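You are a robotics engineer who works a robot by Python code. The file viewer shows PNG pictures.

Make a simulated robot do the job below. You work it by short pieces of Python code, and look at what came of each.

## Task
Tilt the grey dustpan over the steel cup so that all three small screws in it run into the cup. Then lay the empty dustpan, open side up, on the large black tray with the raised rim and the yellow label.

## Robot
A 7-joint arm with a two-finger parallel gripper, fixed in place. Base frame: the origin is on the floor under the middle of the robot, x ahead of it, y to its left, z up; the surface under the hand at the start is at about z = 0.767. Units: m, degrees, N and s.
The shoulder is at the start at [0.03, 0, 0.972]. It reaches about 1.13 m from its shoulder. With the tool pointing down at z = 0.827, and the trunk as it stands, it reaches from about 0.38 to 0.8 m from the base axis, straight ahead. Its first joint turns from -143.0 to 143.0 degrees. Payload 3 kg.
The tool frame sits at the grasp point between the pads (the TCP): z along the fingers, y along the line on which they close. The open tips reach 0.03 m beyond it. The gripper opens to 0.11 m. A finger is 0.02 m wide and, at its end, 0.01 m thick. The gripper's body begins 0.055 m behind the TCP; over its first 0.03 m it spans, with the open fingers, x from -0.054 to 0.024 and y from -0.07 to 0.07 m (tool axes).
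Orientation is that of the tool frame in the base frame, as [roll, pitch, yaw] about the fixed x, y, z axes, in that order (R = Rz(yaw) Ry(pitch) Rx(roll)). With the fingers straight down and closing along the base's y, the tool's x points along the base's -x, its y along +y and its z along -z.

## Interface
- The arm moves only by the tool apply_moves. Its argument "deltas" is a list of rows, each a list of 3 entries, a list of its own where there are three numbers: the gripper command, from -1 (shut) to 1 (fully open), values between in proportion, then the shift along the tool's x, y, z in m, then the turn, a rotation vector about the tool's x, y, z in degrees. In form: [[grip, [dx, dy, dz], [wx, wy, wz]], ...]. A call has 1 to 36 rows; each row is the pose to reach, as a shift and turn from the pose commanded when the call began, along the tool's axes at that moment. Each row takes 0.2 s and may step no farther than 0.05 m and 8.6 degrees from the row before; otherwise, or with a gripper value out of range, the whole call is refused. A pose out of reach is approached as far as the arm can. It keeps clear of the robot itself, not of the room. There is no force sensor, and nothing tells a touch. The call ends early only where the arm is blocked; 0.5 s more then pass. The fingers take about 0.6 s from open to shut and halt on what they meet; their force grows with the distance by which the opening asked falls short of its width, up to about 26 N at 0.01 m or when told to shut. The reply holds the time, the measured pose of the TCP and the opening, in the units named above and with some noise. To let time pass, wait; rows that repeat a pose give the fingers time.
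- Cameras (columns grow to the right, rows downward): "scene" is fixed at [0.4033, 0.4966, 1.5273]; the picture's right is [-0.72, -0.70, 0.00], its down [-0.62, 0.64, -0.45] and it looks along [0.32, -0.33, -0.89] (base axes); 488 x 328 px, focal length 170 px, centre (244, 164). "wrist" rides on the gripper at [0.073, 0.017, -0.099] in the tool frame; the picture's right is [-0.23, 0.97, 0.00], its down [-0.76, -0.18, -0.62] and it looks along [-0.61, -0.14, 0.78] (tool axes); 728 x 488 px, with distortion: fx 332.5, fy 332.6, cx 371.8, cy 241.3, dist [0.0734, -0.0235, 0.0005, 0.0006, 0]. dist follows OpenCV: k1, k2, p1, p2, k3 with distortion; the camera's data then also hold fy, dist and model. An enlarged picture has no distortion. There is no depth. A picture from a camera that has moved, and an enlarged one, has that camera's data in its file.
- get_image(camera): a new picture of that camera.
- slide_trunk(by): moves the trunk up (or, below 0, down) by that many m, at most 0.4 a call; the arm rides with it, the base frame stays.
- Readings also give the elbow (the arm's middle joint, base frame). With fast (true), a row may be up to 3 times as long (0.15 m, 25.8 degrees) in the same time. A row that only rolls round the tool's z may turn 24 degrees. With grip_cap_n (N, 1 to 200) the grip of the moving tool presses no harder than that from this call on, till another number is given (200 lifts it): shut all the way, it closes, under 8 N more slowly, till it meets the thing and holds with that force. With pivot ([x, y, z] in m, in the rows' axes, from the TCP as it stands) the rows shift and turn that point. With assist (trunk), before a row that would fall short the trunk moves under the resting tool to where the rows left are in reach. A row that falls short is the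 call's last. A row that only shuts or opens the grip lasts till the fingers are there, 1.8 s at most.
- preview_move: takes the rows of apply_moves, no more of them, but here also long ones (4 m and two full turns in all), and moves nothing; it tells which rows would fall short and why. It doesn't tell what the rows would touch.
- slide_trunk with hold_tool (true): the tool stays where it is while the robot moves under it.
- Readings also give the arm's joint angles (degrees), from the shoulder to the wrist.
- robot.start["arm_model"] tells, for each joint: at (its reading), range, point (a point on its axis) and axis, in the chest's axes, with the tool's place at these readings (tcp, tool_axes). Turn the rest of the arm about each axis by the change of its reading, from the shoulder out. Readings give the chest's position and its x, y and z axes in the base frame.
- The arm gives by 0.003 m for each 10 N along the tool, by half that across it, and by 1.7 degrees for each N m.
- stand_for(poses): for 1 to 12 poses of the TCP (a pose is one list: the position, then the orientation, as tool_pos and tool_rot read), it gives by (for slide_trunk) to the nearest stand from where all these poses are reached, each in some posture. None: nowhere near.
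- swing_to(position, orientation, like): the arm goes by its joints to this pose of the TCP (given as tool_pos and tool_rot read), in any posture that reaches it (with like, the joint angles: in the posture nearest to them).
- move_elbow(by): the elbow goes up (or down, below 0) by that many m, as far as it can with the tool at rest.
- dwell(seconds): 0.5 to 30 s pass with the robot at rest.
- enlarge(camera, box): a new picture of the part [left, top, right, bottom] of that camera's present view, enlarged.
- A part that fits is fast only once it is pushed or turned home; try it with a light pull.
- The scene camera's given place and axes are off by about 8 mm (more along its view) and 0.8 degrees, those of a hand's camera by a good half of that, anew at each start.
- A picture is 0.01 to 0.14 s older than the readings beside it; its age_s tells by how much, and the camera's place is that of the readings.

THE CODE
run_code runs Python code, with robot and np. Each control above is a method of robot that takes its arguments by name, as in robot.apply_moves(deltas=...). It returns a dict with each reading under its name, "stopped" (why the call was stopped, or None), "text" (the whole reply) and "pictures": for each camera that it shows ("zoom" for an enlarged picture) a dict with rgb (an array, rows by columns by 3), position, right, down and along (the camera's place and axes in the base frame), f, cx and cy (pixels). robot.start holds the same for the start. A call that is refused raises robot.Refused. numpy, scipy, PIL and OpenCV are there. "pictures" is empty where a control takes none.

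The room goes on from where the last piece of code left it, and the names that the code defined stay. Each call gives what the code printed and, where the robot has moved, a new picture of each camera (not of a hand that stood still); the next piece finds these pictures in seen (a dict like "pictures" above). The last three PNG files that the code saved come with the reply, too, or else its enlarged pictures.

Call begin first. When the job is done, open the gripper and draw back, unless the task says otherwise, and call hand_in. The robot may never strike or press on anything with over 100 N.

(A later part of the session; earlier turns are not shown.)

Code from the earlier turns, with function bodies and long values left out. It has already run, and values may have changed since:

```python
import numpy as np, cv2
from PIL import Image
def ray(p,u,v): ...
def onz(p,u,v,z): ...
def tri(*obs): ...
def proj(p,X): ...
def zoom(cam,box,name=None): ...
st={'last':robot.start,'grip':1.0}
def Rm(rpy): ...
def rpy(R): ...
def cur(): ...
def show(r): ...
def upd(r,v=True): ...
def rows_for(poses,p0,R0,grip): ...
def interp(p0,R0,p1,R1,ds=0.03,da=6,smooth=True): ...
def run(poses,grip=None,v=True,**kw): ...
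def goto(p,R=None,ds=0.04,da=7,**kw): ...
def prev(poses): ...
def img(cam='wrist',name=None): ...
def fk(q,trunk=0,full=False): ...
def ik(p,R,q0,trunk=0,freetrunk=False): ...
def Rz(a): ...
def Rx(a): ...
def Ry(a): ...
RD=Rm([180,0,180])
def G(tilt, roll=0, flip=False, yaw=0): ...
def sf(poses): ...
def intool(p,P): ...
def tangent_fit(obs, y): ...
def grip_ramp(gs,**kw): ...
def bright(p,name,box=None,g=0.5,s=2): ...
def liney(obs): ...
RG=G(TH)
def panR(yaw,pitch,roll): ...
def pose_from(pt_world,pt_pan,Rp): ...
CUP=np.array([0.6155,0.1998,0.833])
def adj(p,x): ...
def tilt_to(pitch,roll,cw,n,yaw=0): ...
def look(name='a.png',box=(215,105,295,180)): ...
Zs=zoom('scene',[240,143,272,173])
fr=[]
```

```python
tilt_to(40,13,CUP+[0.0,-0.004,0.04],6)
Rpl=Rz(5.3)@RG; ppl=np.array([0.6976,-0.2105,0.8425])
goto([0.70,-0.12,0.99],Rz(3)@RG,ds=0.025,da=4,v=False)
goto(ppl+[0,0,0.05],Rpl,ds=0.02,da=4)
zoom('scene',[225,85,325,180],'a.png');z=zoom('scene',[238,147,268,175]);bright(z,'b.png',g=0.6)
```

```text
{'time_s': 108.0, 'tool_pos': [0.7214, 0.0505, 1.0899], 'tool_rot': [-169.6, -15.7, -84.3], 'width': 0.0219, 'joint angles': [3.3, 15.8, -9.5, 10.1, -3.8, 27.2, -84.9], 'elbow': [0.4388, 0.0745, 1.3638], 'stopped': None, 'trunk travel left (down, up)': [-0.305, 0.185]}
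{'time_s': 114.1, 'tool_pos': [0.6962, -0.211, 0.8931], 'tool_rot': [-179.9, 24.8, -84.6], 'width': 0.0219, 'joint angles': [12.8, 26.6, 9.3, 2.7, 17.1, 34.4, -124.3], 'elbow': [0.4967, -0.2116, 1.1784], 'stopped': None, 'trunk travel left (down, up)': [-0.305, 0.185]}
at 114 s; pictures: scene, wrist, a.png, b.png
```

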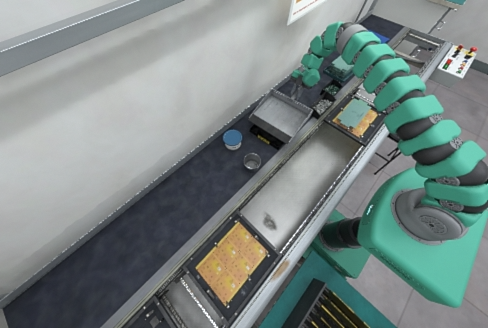

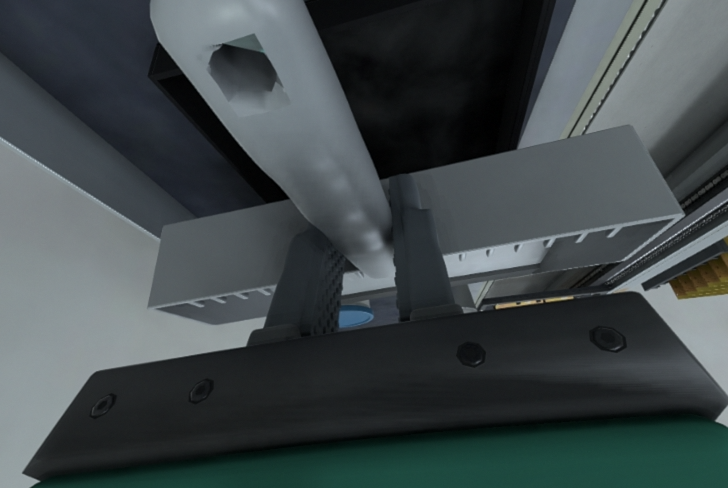

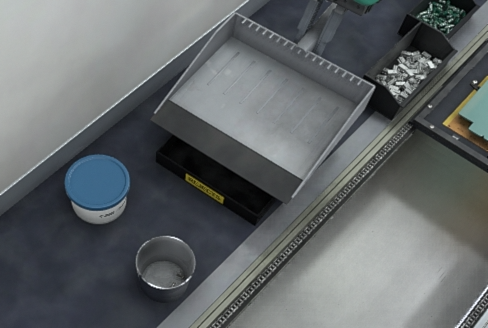

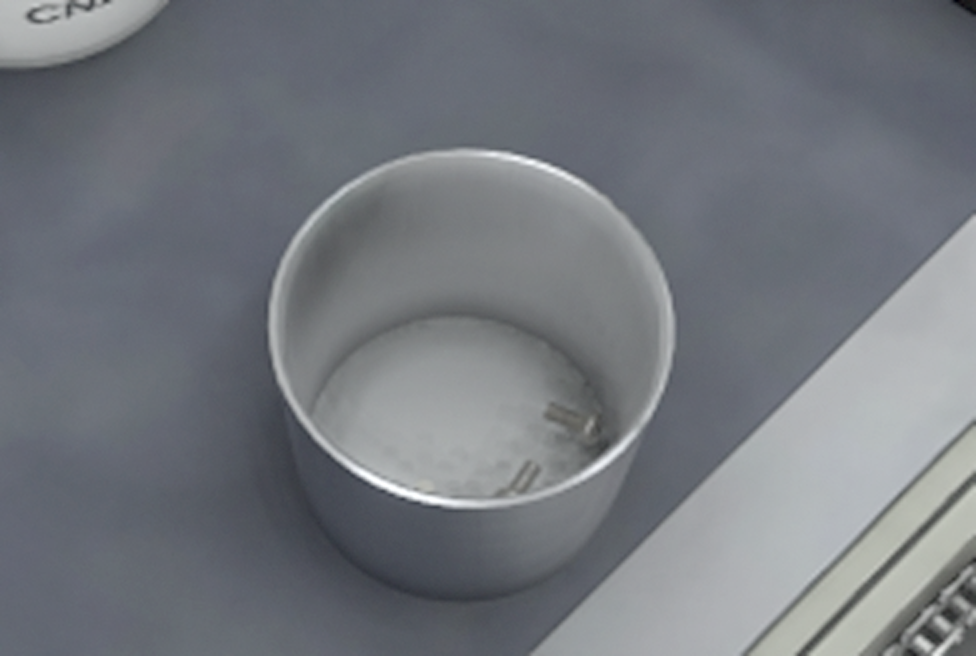

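```python
Rpl=panR(5.3,-1.3,0)@RG
def feat(n=None):
    w=img('wrist',n);return cv2.cvtColor(w['rgb'],cv2.COLOR_RGB2GRAY).astype(np.float32)
def shift(a,b,box):
    l,t,r,bt=box;T=a[t:bt,l:r];m=cv2.matchTemplate(b[t-15:bt+15,l-15:r+15],T,cv2.TM_CCOEFF_NORMED);_,mx,_,loc=cv2.minMaxLoc(m);return loc[0]-15,loc[1]-15,round(mx,2)
goto(ppl+[0.0005,0,0.010],Rpl,ds=0.012,da=2)
f0=feat()
for dz in (0.005,0.002,0.0):
    goto(ppl+[0.0005,0,dz],Rpl,ds=0.002,v=False);upd(robot.dwell(seconds=0.5),False);f=feat()
    print(dz,st['last']['tool_pos'],st['last']['tool_rot'],shift(f0,f,(200,30,300,120)),shift(f0,f,(570,215,640,245)),shift(f0,f,(175,285,250,312)))
z=zoom('scene',[240,85,320,155]);bright(z,'a.png',g=0.6)
```

```text
{'time_s': 115.5, 'tool_pos': [0.6978, -0.2103, 0.8523], 'tool_rot': [-179.7, 26.3, -84.3], 'width': 0.0219, 'joint angles': [13.2, 28.0, 9.4, 2.4, 19.4, 33.9, -125.7], 'elbow': [0.5009, -0.2195, 1.1436], 'stopped': None, 'trunk travel left (down, up)': [-0.309, 0.181]}
0.005 [0.6987, -0.2106, 0.8477] [-179.8, 26.3, -84.3] (0, 0, 1.0) (0, 0, 1.0) (0, 0, 1.0)
0.002 [0.6979, -0.2102, 0.8475] [-179.8, 26.3, -84.3] (0, 0, 1.0) (0, 0, 1.0) (0, 0, 0.99)
0.0 [0.6986, -0.2112, 0.8441] [179.9, 26.4, -84.5] (0, 0, 1.0) (0, 0, 0.99) (0, 0, 0.98)
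at 120 s; pictures: scene, wrist, a.png
```

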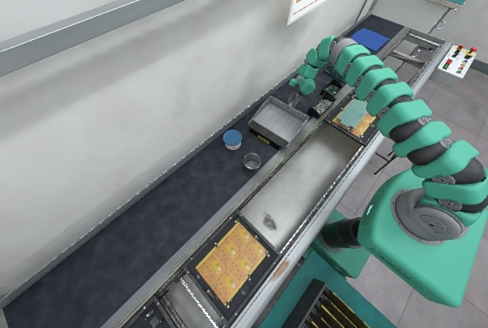

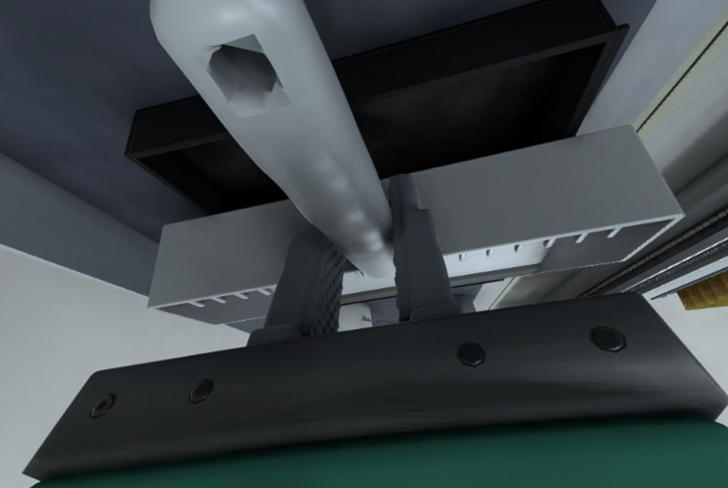

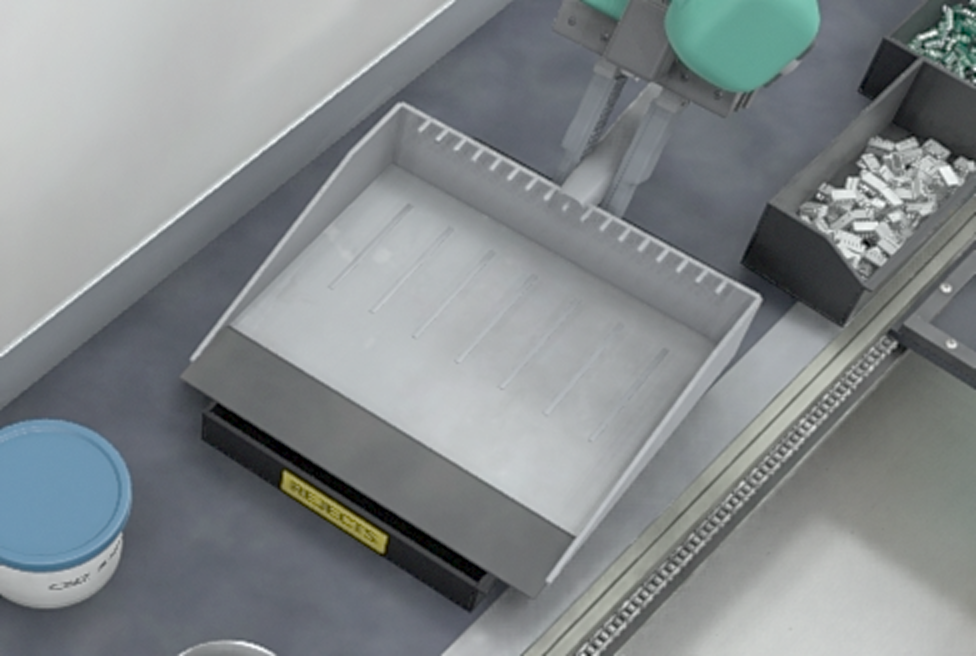

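```python
for dz in (-0.002,-0.004,-0.006):
    goto(ppl+[0.0005,0,dz],Rpl,ds=0.002,v=False);upd(robot.dwell(seconds=0.5),False);f=feat()
    s1=shift(f0,f,(200,30,300,120))
    print(dz,st['last']['tool_pos'],st['last']['tool_rot'],s1,shift(f0,f,(570,215,640,245)),shift(f0,f,(175,285,250,312)))
    if abs(s1[1])>=2 or st['last']['tool_pos'][2]-(ppl[2]+dz)>0.003: break
```

```text
-0.002 [0.6985, -0.211, 0.844] [180.0, 26.5, -84.5] (0, 1, 1.0) (1, 0, 0.98) (0, 0, 0.94)
at 121 s; pictures: scene, wrist
```

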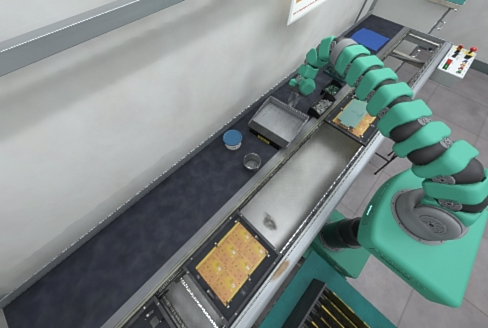

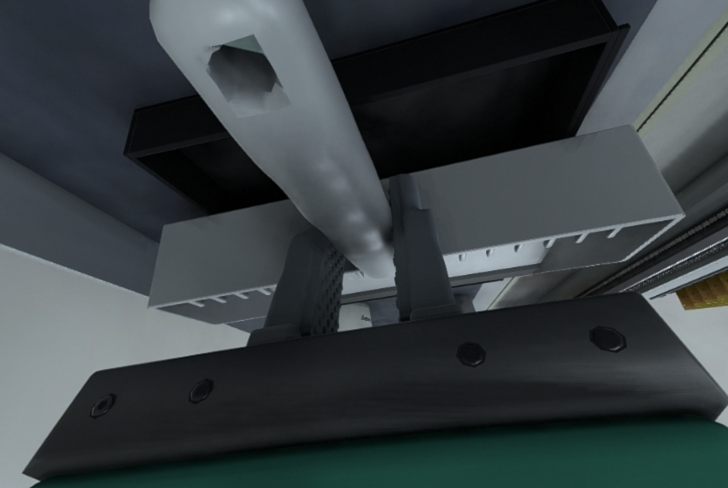

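```python
goto(ppl+[0.0005,0,0.0005],Rpl,ds=0.002,v=False)
grip_ramp([-0.66,-0.6,-0.54,-0.45,-0.3,-0.1,0.1,0.2,0.2])
f=feat('b.png');print(shift(f0,f,(200,30,300,120)),shift(f0,f,(570,215,640,245)),shift(f0,f,(175,285,250,312)))
p0,R0=st['cmd']
goto(p0-0.05*R0[:,2]+[0,0,0.02],ds=0.015,v=False)
goto([0.66,-0.2,1.02],G(5),ds=0.03,grip=0.2)
z=zoom('scene',[240,80,325,155]);bright(z,'a.png',g=0.6)
```

```text
{'time_s': 123.7, 'tool_pos': [0.6988, -0.2119, 0.8436], 'tool_rot': [179.6, 26.4, -84.7], 'width': 0.0661, 'joint angles': [13.4, 28.7, 9.2, 1.7, 19.9, 34.2, -125.2], 'elbow': [0.504, -0.2155, 1.1338], 'stopped': None, 'trunk travel left (down, up)': [-0.309, 0.181]}
(1, -2, 1.0) (0, -2, 0.99) (1, 0, 0.32)
{'time_s': 127.5, 'tool_pos': [0.6589, -0.1997, 1.0231], 'tool_rot': [-179.9, 4.8, -90.0], 'width': 0.0661, 'joint angles': [23.2, 17.3, -2.5, 11.1, 7.6, 28.4, -110.1], 'elbow': [0.438, -0.1467, 1.3399], 'stopped': None, 'trunk travel left (down, up)': [-0.313, 0.177]}
at 127 s; pictures: scene, wrist, b.png, a.png
```

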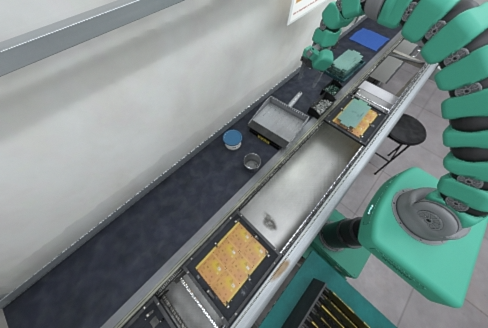

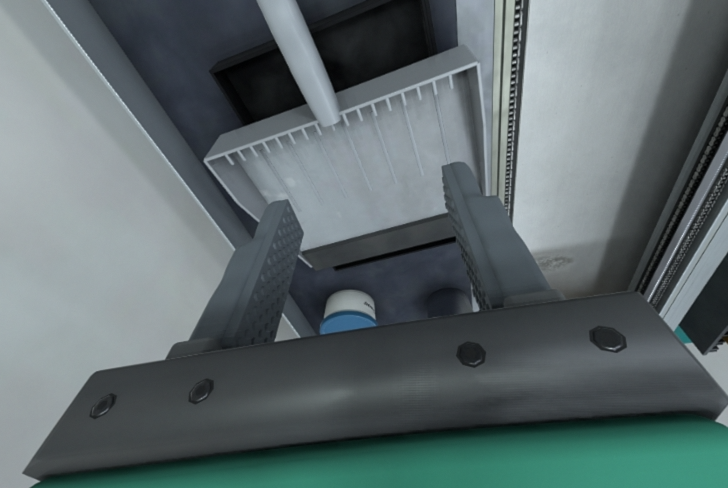

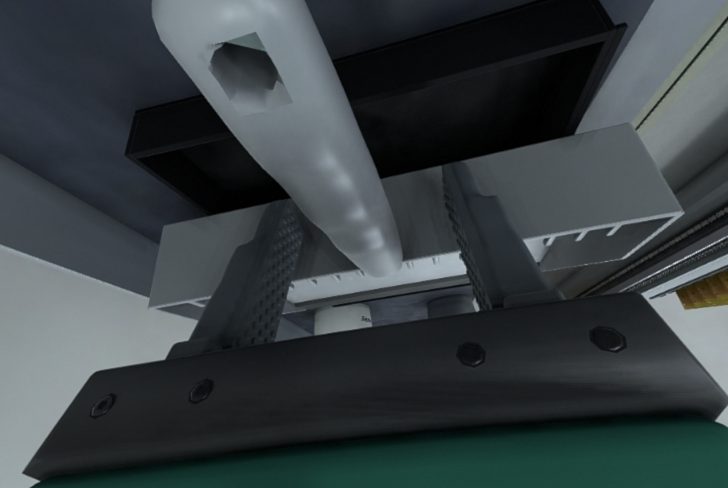

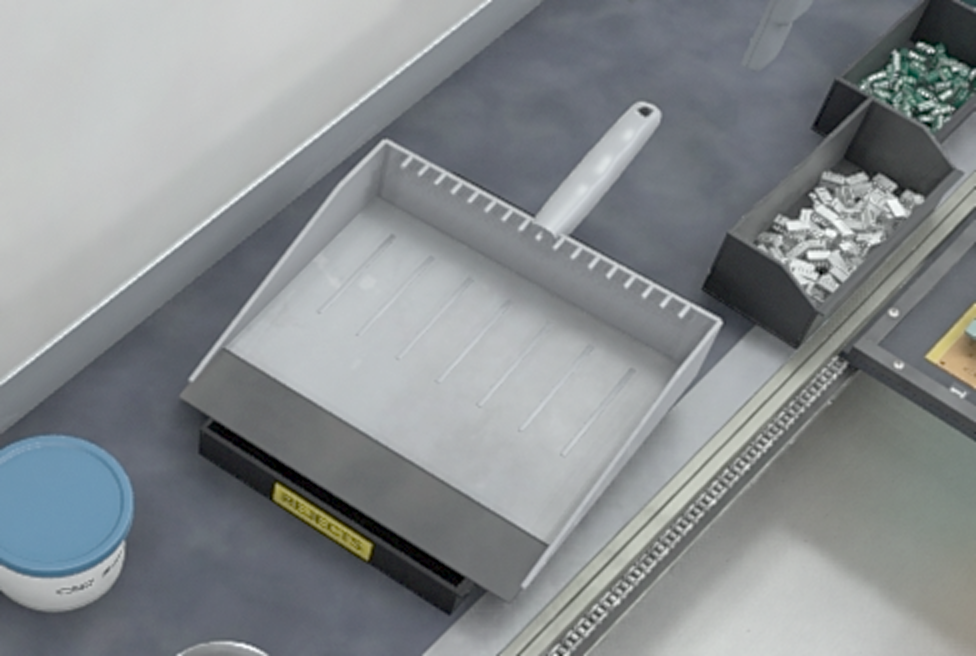

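```python
goto([0.64,0.20,1.0],Rz(15)@RD,grip=1.0)
w=img('wrist');u,v=proj(w,CUP-[0,0,0.03])[0];print(u,v)
zoom('wrist',[int(u-90),max(0,int(v-65)),int(u+90),int(v+65)],'a.png');
```

```text
{'time_s': 131.2, 'tool_pos': [0.6397, 0.2009, 1.0008], 'tool_rot': [-179.8, -0.1, -165.0], 'width': 0.1097, 'joint angles': [4.2, 15.8, -16.5, 12.3, 21.9, 26.4, 2.2], 'elbow': [0.4261, 0.1372, 1.3316], 'stopped': None, 'trunk travel left (down, up)': [-0.313, 0.177]}
371.42504503235375 56.8299774743038
at 131 s; pictures: scene, wrist, a.png
```

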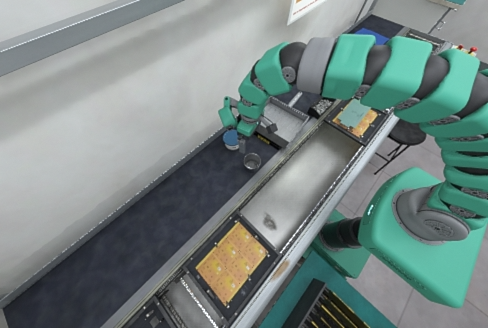

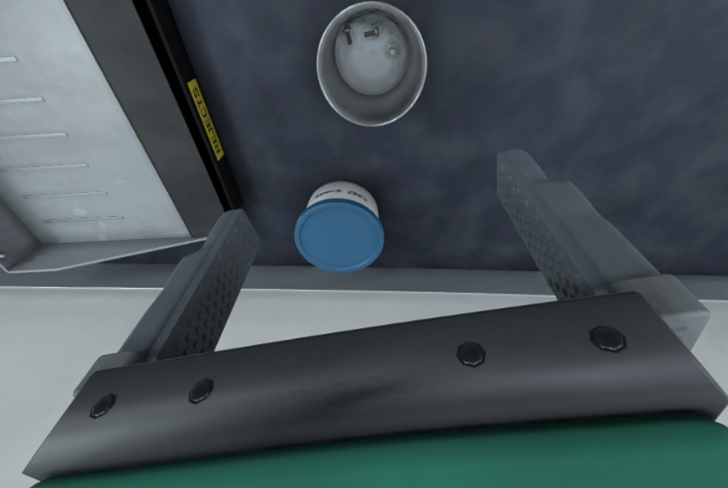

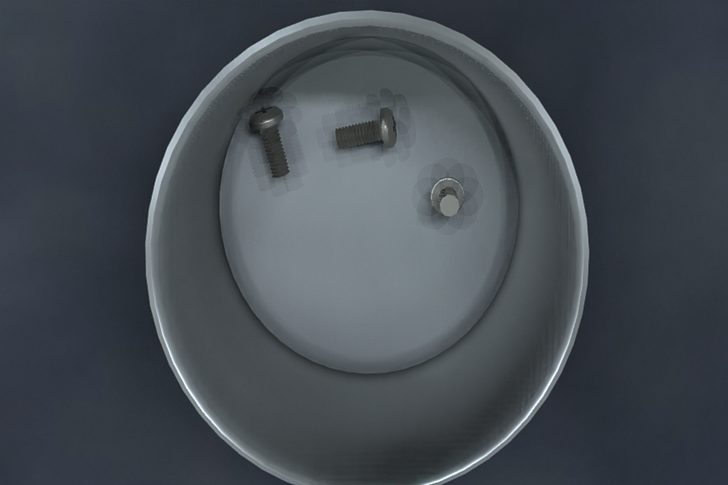

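```python
goto([0.545,0.0,1.2],RD,grip=1.0)
upd(robot.dwell(seconds=3))
z=zoom('scene',[215,80,325,180]);bright(z,'a.png',g=0.7)
```

```text
{'time_s': 133.9, 'tool_pos': [0.5435, -0.0002, 1.2012], 'tool_rot': [180.0, 0.2, 180.0], 'width': 0.1097, 'joint angles': [15.7, 6.8, -10.1, 15.7, 19.0, 31.7, -6.6], 'elbow': [0.3046, 0.0253, 1.4773], 'stopped': None, 'trunk travel left (down, up)': [-0.313, 0.177]}
{'time_s': 136.9, 'tool_pos': [0.5436, -0.0001, 1.2012], 'tool_rot': [-179.9, 0.1, 180.0], 'width': 0.1097, 'joint angles': [15.7, 6.8, -10.1, 15.7, 19.0, 31.7, -6.5], 'elbow': [0.3046, 0.0253, 1.4773], 'stopped': None, 'trunk travel left (down, up)': [-0.313, 0.177]}
at 137 s; pictures: scene, wrist, a.png
```

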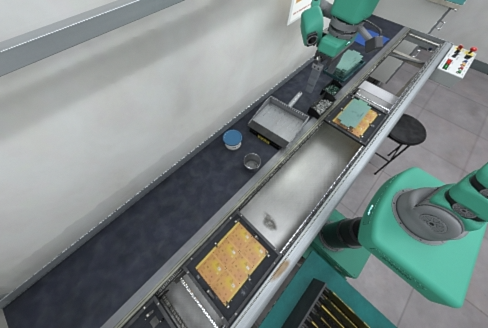

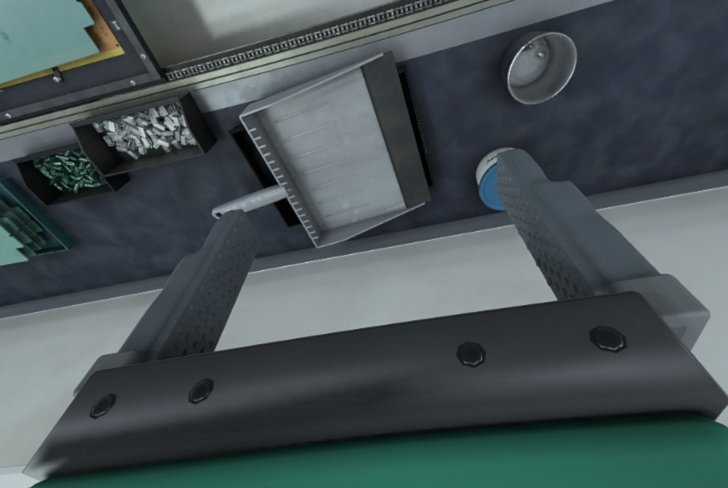

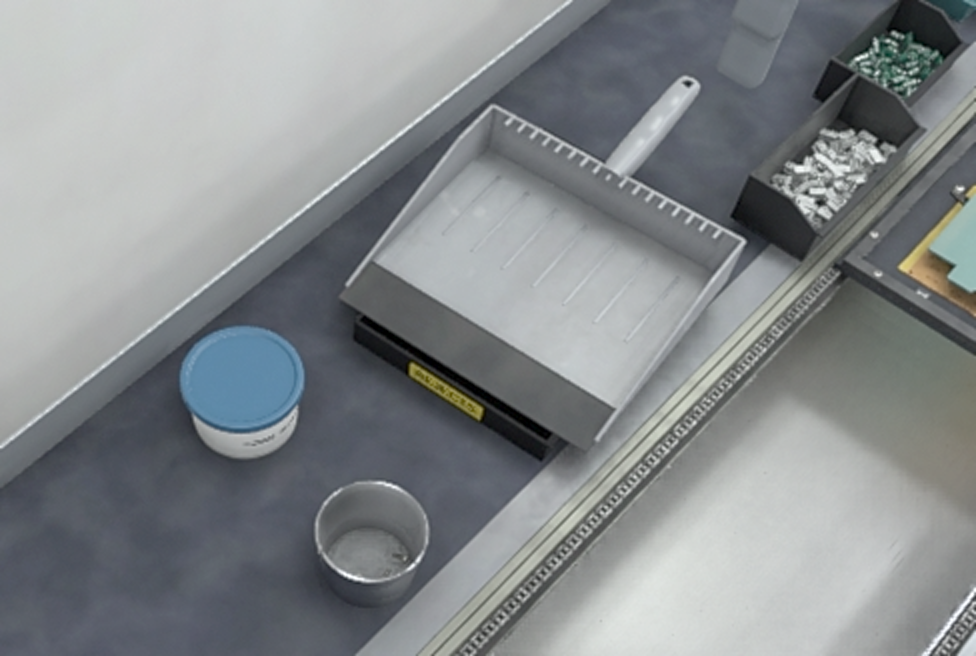

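Request:
hand_in()

```text
Handed in.
```

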